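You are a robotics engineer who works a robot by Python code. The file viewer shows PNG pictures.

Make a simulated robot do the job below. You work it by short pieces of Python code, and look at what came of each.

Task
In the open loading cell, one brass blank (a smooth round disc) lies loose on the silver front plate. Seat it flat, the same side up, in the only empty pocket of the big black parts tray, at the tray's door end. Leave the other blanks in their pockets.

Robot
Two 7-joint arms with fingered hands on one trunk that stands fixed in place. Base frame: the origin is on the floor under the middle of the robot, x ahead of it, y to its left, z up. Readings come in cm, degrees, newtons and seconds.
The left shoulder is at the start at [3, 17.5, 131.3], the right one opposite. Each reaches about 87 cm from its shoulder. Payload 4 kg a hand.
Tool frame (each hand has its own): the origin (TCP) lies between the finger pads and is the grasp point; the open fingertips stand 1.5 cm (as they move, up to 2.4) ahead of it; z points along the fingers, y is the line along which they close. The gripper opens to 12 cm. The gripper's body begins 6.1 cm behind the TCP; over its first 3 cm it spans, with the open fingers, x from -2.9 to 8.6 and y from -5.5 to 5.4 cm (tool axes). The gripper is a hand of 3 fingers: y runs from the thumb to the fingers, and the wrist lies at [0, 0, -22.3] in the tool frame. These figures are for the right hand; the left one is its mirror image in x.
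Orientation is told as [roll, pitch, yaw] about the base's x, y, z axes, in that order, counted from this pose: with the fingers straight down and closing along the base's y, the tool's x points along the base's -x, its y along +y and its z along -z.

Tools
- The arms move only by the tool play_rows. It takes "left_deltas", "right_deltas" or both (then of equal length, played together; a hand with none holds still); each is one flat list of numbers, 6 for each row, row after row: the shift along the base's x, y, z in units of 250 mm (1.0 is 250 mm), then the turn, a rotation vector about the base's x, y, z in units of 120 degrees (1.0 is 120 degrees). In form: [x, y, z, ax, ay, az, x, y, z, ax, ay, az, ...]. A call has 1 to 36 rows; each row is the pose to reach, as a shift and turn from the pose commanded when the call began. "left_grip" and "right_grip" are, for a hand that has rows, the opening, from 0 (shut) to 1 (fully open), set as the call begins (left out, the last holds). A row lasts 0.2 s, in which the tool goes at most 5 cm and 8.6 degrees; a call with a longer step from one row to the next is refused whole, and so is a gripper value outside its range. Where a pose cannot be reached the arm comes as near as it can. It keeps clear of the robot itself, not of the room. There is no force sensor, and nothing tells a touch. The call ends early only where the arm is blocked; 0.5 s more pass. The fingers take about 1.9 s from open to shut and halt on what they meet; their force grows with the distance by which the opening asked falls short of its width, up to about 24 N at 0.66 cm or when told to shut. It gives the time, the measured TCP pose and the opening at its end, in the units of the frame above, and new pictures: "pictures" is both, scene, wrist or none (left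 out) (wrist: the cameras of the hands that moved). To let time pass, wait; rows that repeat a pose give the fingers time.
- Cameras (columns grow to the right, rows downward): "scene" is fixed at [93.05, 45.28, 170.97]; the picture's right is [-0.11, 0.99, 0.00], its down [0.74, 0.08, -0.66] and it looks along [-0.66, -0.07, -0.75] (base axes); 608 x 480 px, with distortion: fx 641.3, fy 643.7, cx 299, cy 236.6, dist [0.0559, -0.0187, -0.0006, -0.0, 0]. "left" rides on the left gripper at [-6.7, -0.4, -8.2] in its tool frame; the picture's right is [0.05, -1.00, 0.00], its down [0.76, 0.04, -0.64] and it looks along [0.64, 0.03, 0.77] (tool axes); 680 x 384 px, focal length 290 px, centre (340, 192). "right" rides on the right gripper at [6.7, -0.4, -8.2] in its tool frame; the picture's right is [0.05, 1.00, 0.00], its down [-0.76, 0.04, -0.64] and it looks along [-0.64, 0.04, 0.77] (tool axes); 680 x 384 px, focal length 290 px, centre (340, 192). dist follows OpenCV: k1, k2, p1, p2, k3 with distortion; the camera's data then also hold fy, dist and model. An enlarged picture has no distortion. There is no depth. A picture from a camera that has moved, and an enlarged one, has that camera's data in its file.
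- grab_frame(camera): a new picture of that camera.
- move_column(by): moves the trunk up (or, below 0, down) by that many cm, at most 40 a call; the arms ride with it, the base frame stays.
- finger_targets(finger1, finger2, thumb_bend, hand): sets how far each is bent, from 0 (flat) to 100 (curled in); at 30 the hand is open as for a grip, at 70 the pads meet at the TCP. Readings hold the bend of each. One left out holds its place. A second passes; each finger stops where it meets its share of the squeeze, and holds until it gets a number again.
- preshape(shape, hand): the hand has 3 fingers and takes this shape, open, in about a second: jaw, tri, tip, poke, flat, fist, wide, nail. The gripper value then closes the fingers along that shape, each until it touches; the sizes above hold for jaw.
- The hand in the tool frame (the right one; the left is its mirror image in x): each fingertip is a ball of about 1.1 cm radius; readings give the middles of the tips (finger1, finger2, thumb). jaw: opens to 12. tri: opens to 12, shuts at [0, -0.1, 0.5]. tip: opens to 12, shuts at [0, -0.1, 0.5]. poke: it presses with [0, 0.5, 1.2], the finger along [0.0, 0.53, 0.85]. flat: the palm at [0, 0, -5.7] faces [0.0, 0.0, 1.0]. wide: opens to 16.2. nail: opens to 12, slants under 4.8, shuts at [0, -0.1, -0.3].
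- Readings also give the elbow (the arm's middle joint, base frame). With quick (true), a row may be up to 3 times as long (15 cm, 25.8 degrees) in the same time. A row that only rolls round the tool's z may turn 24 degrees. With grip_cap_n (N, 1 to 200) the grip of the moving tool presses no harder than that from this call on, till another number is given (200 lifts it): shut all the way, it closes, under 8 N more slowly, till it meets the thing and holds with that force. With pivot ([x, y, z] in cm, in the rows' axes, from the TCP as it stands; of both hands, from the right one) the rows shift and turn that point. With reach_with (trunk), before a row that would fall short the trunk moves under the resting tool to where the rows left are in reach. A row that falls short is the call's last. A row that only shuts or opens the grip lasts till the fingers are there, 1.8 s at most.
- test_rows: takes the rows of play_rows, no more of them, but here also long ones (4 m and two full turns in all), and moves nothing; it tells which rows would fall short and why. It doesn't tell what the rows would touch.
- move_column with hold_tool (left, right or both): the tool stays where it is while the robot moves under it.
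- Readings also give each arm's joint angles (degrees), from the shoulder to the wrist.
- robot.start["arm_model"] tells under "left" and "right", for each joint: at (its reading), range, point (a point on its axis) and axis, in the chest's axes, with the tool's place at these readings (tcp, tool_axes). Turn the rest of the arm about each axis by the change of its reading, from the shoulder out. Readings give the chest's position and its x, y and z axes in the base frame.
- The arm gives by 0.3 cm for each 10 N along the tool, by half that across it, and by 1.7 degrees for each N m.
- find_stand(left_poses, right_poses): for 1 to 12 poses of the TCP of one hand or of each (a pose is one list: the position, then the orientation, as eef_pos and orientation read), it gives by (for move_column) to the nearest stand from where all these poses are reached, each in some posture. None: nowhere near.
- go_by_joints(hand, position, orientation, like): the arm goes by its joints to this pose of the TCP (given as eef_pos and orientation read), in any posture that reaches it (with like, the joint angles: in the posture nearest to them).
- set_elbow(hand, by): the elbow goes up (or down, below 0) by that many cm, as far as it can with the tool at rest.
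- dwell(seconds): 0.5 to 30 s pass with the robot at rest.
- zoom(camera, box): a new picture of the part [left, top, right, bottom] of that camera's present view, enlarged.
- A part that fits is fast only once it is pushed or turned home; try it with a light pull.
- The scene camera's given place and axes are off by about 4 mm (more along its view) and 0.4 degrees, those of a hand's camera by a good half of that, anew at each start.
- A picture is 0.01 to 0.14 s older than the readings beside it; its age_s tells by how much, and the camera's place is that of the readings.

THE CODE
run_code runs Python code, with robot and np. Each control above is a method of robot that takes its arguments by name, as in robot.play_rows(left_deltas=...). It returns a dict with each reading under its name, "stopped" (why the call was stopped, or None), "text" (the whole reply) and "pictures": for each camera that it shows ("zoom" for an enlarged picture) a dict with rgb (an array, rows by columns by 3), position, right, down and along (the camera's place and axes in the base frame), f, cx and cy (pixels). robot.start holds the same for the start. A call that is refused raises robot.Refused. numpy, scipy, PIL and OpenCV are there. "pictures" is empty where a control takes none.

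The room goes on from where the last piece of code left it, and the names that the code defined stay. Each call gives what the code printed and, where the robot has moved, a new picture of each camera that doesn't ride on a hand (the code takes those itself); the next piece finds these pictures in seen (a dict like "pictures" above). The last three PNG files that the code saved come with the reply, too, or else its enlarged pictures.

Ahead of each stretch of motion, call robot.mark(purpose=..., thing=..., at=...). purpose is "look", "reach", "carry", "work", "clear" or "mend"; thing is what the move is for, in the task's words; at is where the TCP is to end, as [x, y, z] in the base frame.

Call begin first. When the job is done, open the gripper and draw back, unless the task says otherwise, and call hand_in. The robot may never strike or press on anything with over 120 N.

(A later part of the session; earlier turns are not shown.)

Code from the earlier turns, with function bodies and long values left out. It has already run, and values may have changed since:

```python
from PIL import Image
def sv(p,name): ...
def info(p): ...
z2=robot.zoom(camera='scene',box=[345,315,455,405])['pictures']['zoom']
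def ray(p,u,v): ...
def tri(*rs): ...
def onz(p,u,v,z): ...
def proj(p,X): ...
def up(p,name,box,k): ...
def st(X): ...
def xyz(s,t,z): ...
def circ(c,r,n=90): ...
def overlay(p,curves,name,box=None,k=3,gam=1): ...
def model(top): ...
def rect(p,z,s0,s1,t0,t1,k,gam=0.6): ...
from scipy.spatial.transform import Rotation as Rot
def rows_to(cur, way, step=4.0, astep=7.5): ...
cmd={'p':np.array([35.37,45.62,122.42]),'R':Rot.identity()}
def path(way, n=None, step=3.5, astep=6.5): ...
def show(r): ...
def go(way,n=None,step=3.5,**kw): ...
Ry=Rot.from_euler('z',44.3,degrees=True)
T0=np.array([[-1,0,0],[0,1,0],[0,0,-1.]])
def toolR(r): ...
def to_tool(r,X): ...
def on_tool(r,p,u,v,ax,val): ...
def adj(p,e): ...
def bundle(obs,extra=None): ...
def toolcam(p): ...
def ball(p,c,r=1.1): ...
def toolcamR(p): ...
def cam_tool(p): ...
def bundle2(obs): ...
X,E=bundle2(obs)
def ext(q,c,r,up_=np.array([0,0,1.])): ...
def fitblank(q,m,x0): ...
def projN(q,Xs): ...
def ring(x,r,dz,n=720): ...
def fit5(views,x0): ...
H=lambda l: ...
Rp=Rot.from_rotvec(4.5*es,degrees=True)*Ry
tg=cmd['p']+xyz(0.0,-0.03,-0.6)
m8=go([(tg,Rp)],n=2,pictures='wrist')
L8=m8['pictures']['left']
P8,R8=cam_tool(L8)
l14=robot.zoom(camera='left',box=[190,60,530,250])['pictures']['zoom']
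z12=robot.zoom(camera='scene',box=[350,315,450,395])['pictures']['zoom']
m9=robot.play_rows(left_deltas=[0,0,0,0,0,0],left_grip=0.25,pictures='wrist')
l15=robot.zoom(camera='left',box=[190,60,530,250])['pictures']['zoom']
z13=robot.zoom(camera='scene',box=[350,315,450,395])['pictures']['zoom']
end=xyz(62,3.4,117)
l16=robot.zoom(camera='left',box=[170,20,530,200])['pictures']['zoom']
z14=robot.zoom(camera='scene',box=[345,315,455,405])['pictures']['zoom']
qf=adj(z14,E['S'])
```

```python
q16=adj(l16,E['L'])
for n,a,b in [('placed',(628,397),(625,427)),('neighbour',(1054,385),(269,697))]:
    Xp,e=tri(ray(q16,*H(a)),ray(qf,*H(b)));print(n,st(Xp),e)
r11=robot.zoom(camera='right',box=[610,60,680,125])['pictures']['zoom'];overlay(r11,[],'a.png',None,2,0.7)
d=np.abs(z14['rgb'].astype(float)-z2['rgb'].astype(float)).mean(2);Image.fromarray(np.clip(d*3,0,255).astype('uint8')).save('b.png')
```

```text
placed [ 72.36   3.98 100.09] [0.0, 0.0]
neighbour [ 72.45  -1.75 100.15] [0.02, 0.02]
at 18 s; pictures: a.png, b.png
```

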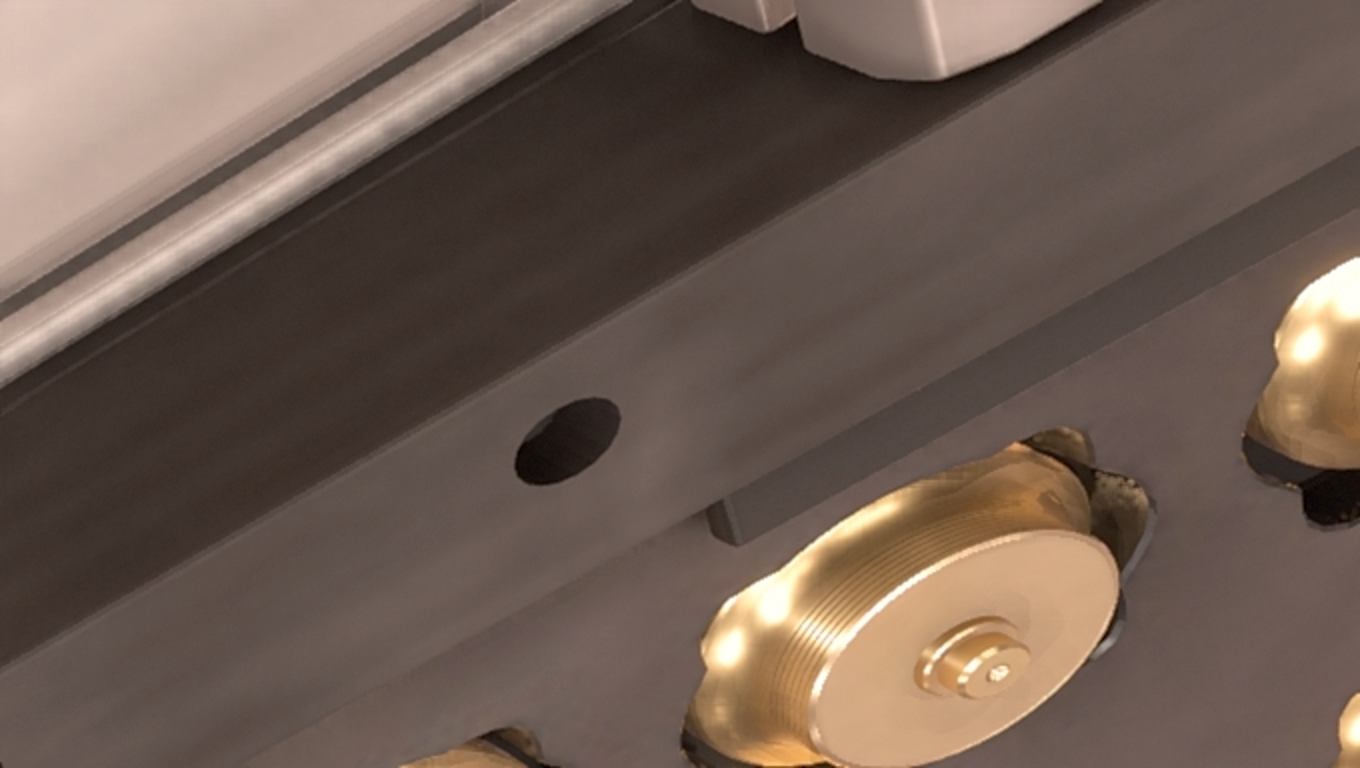

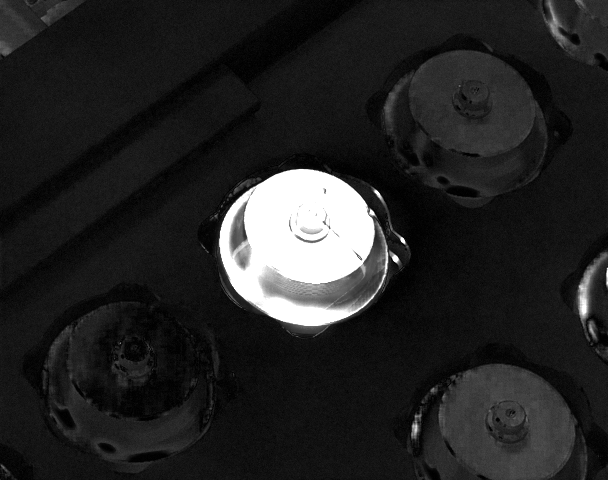

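Request:
hand_in()

```text
Handed in.
```

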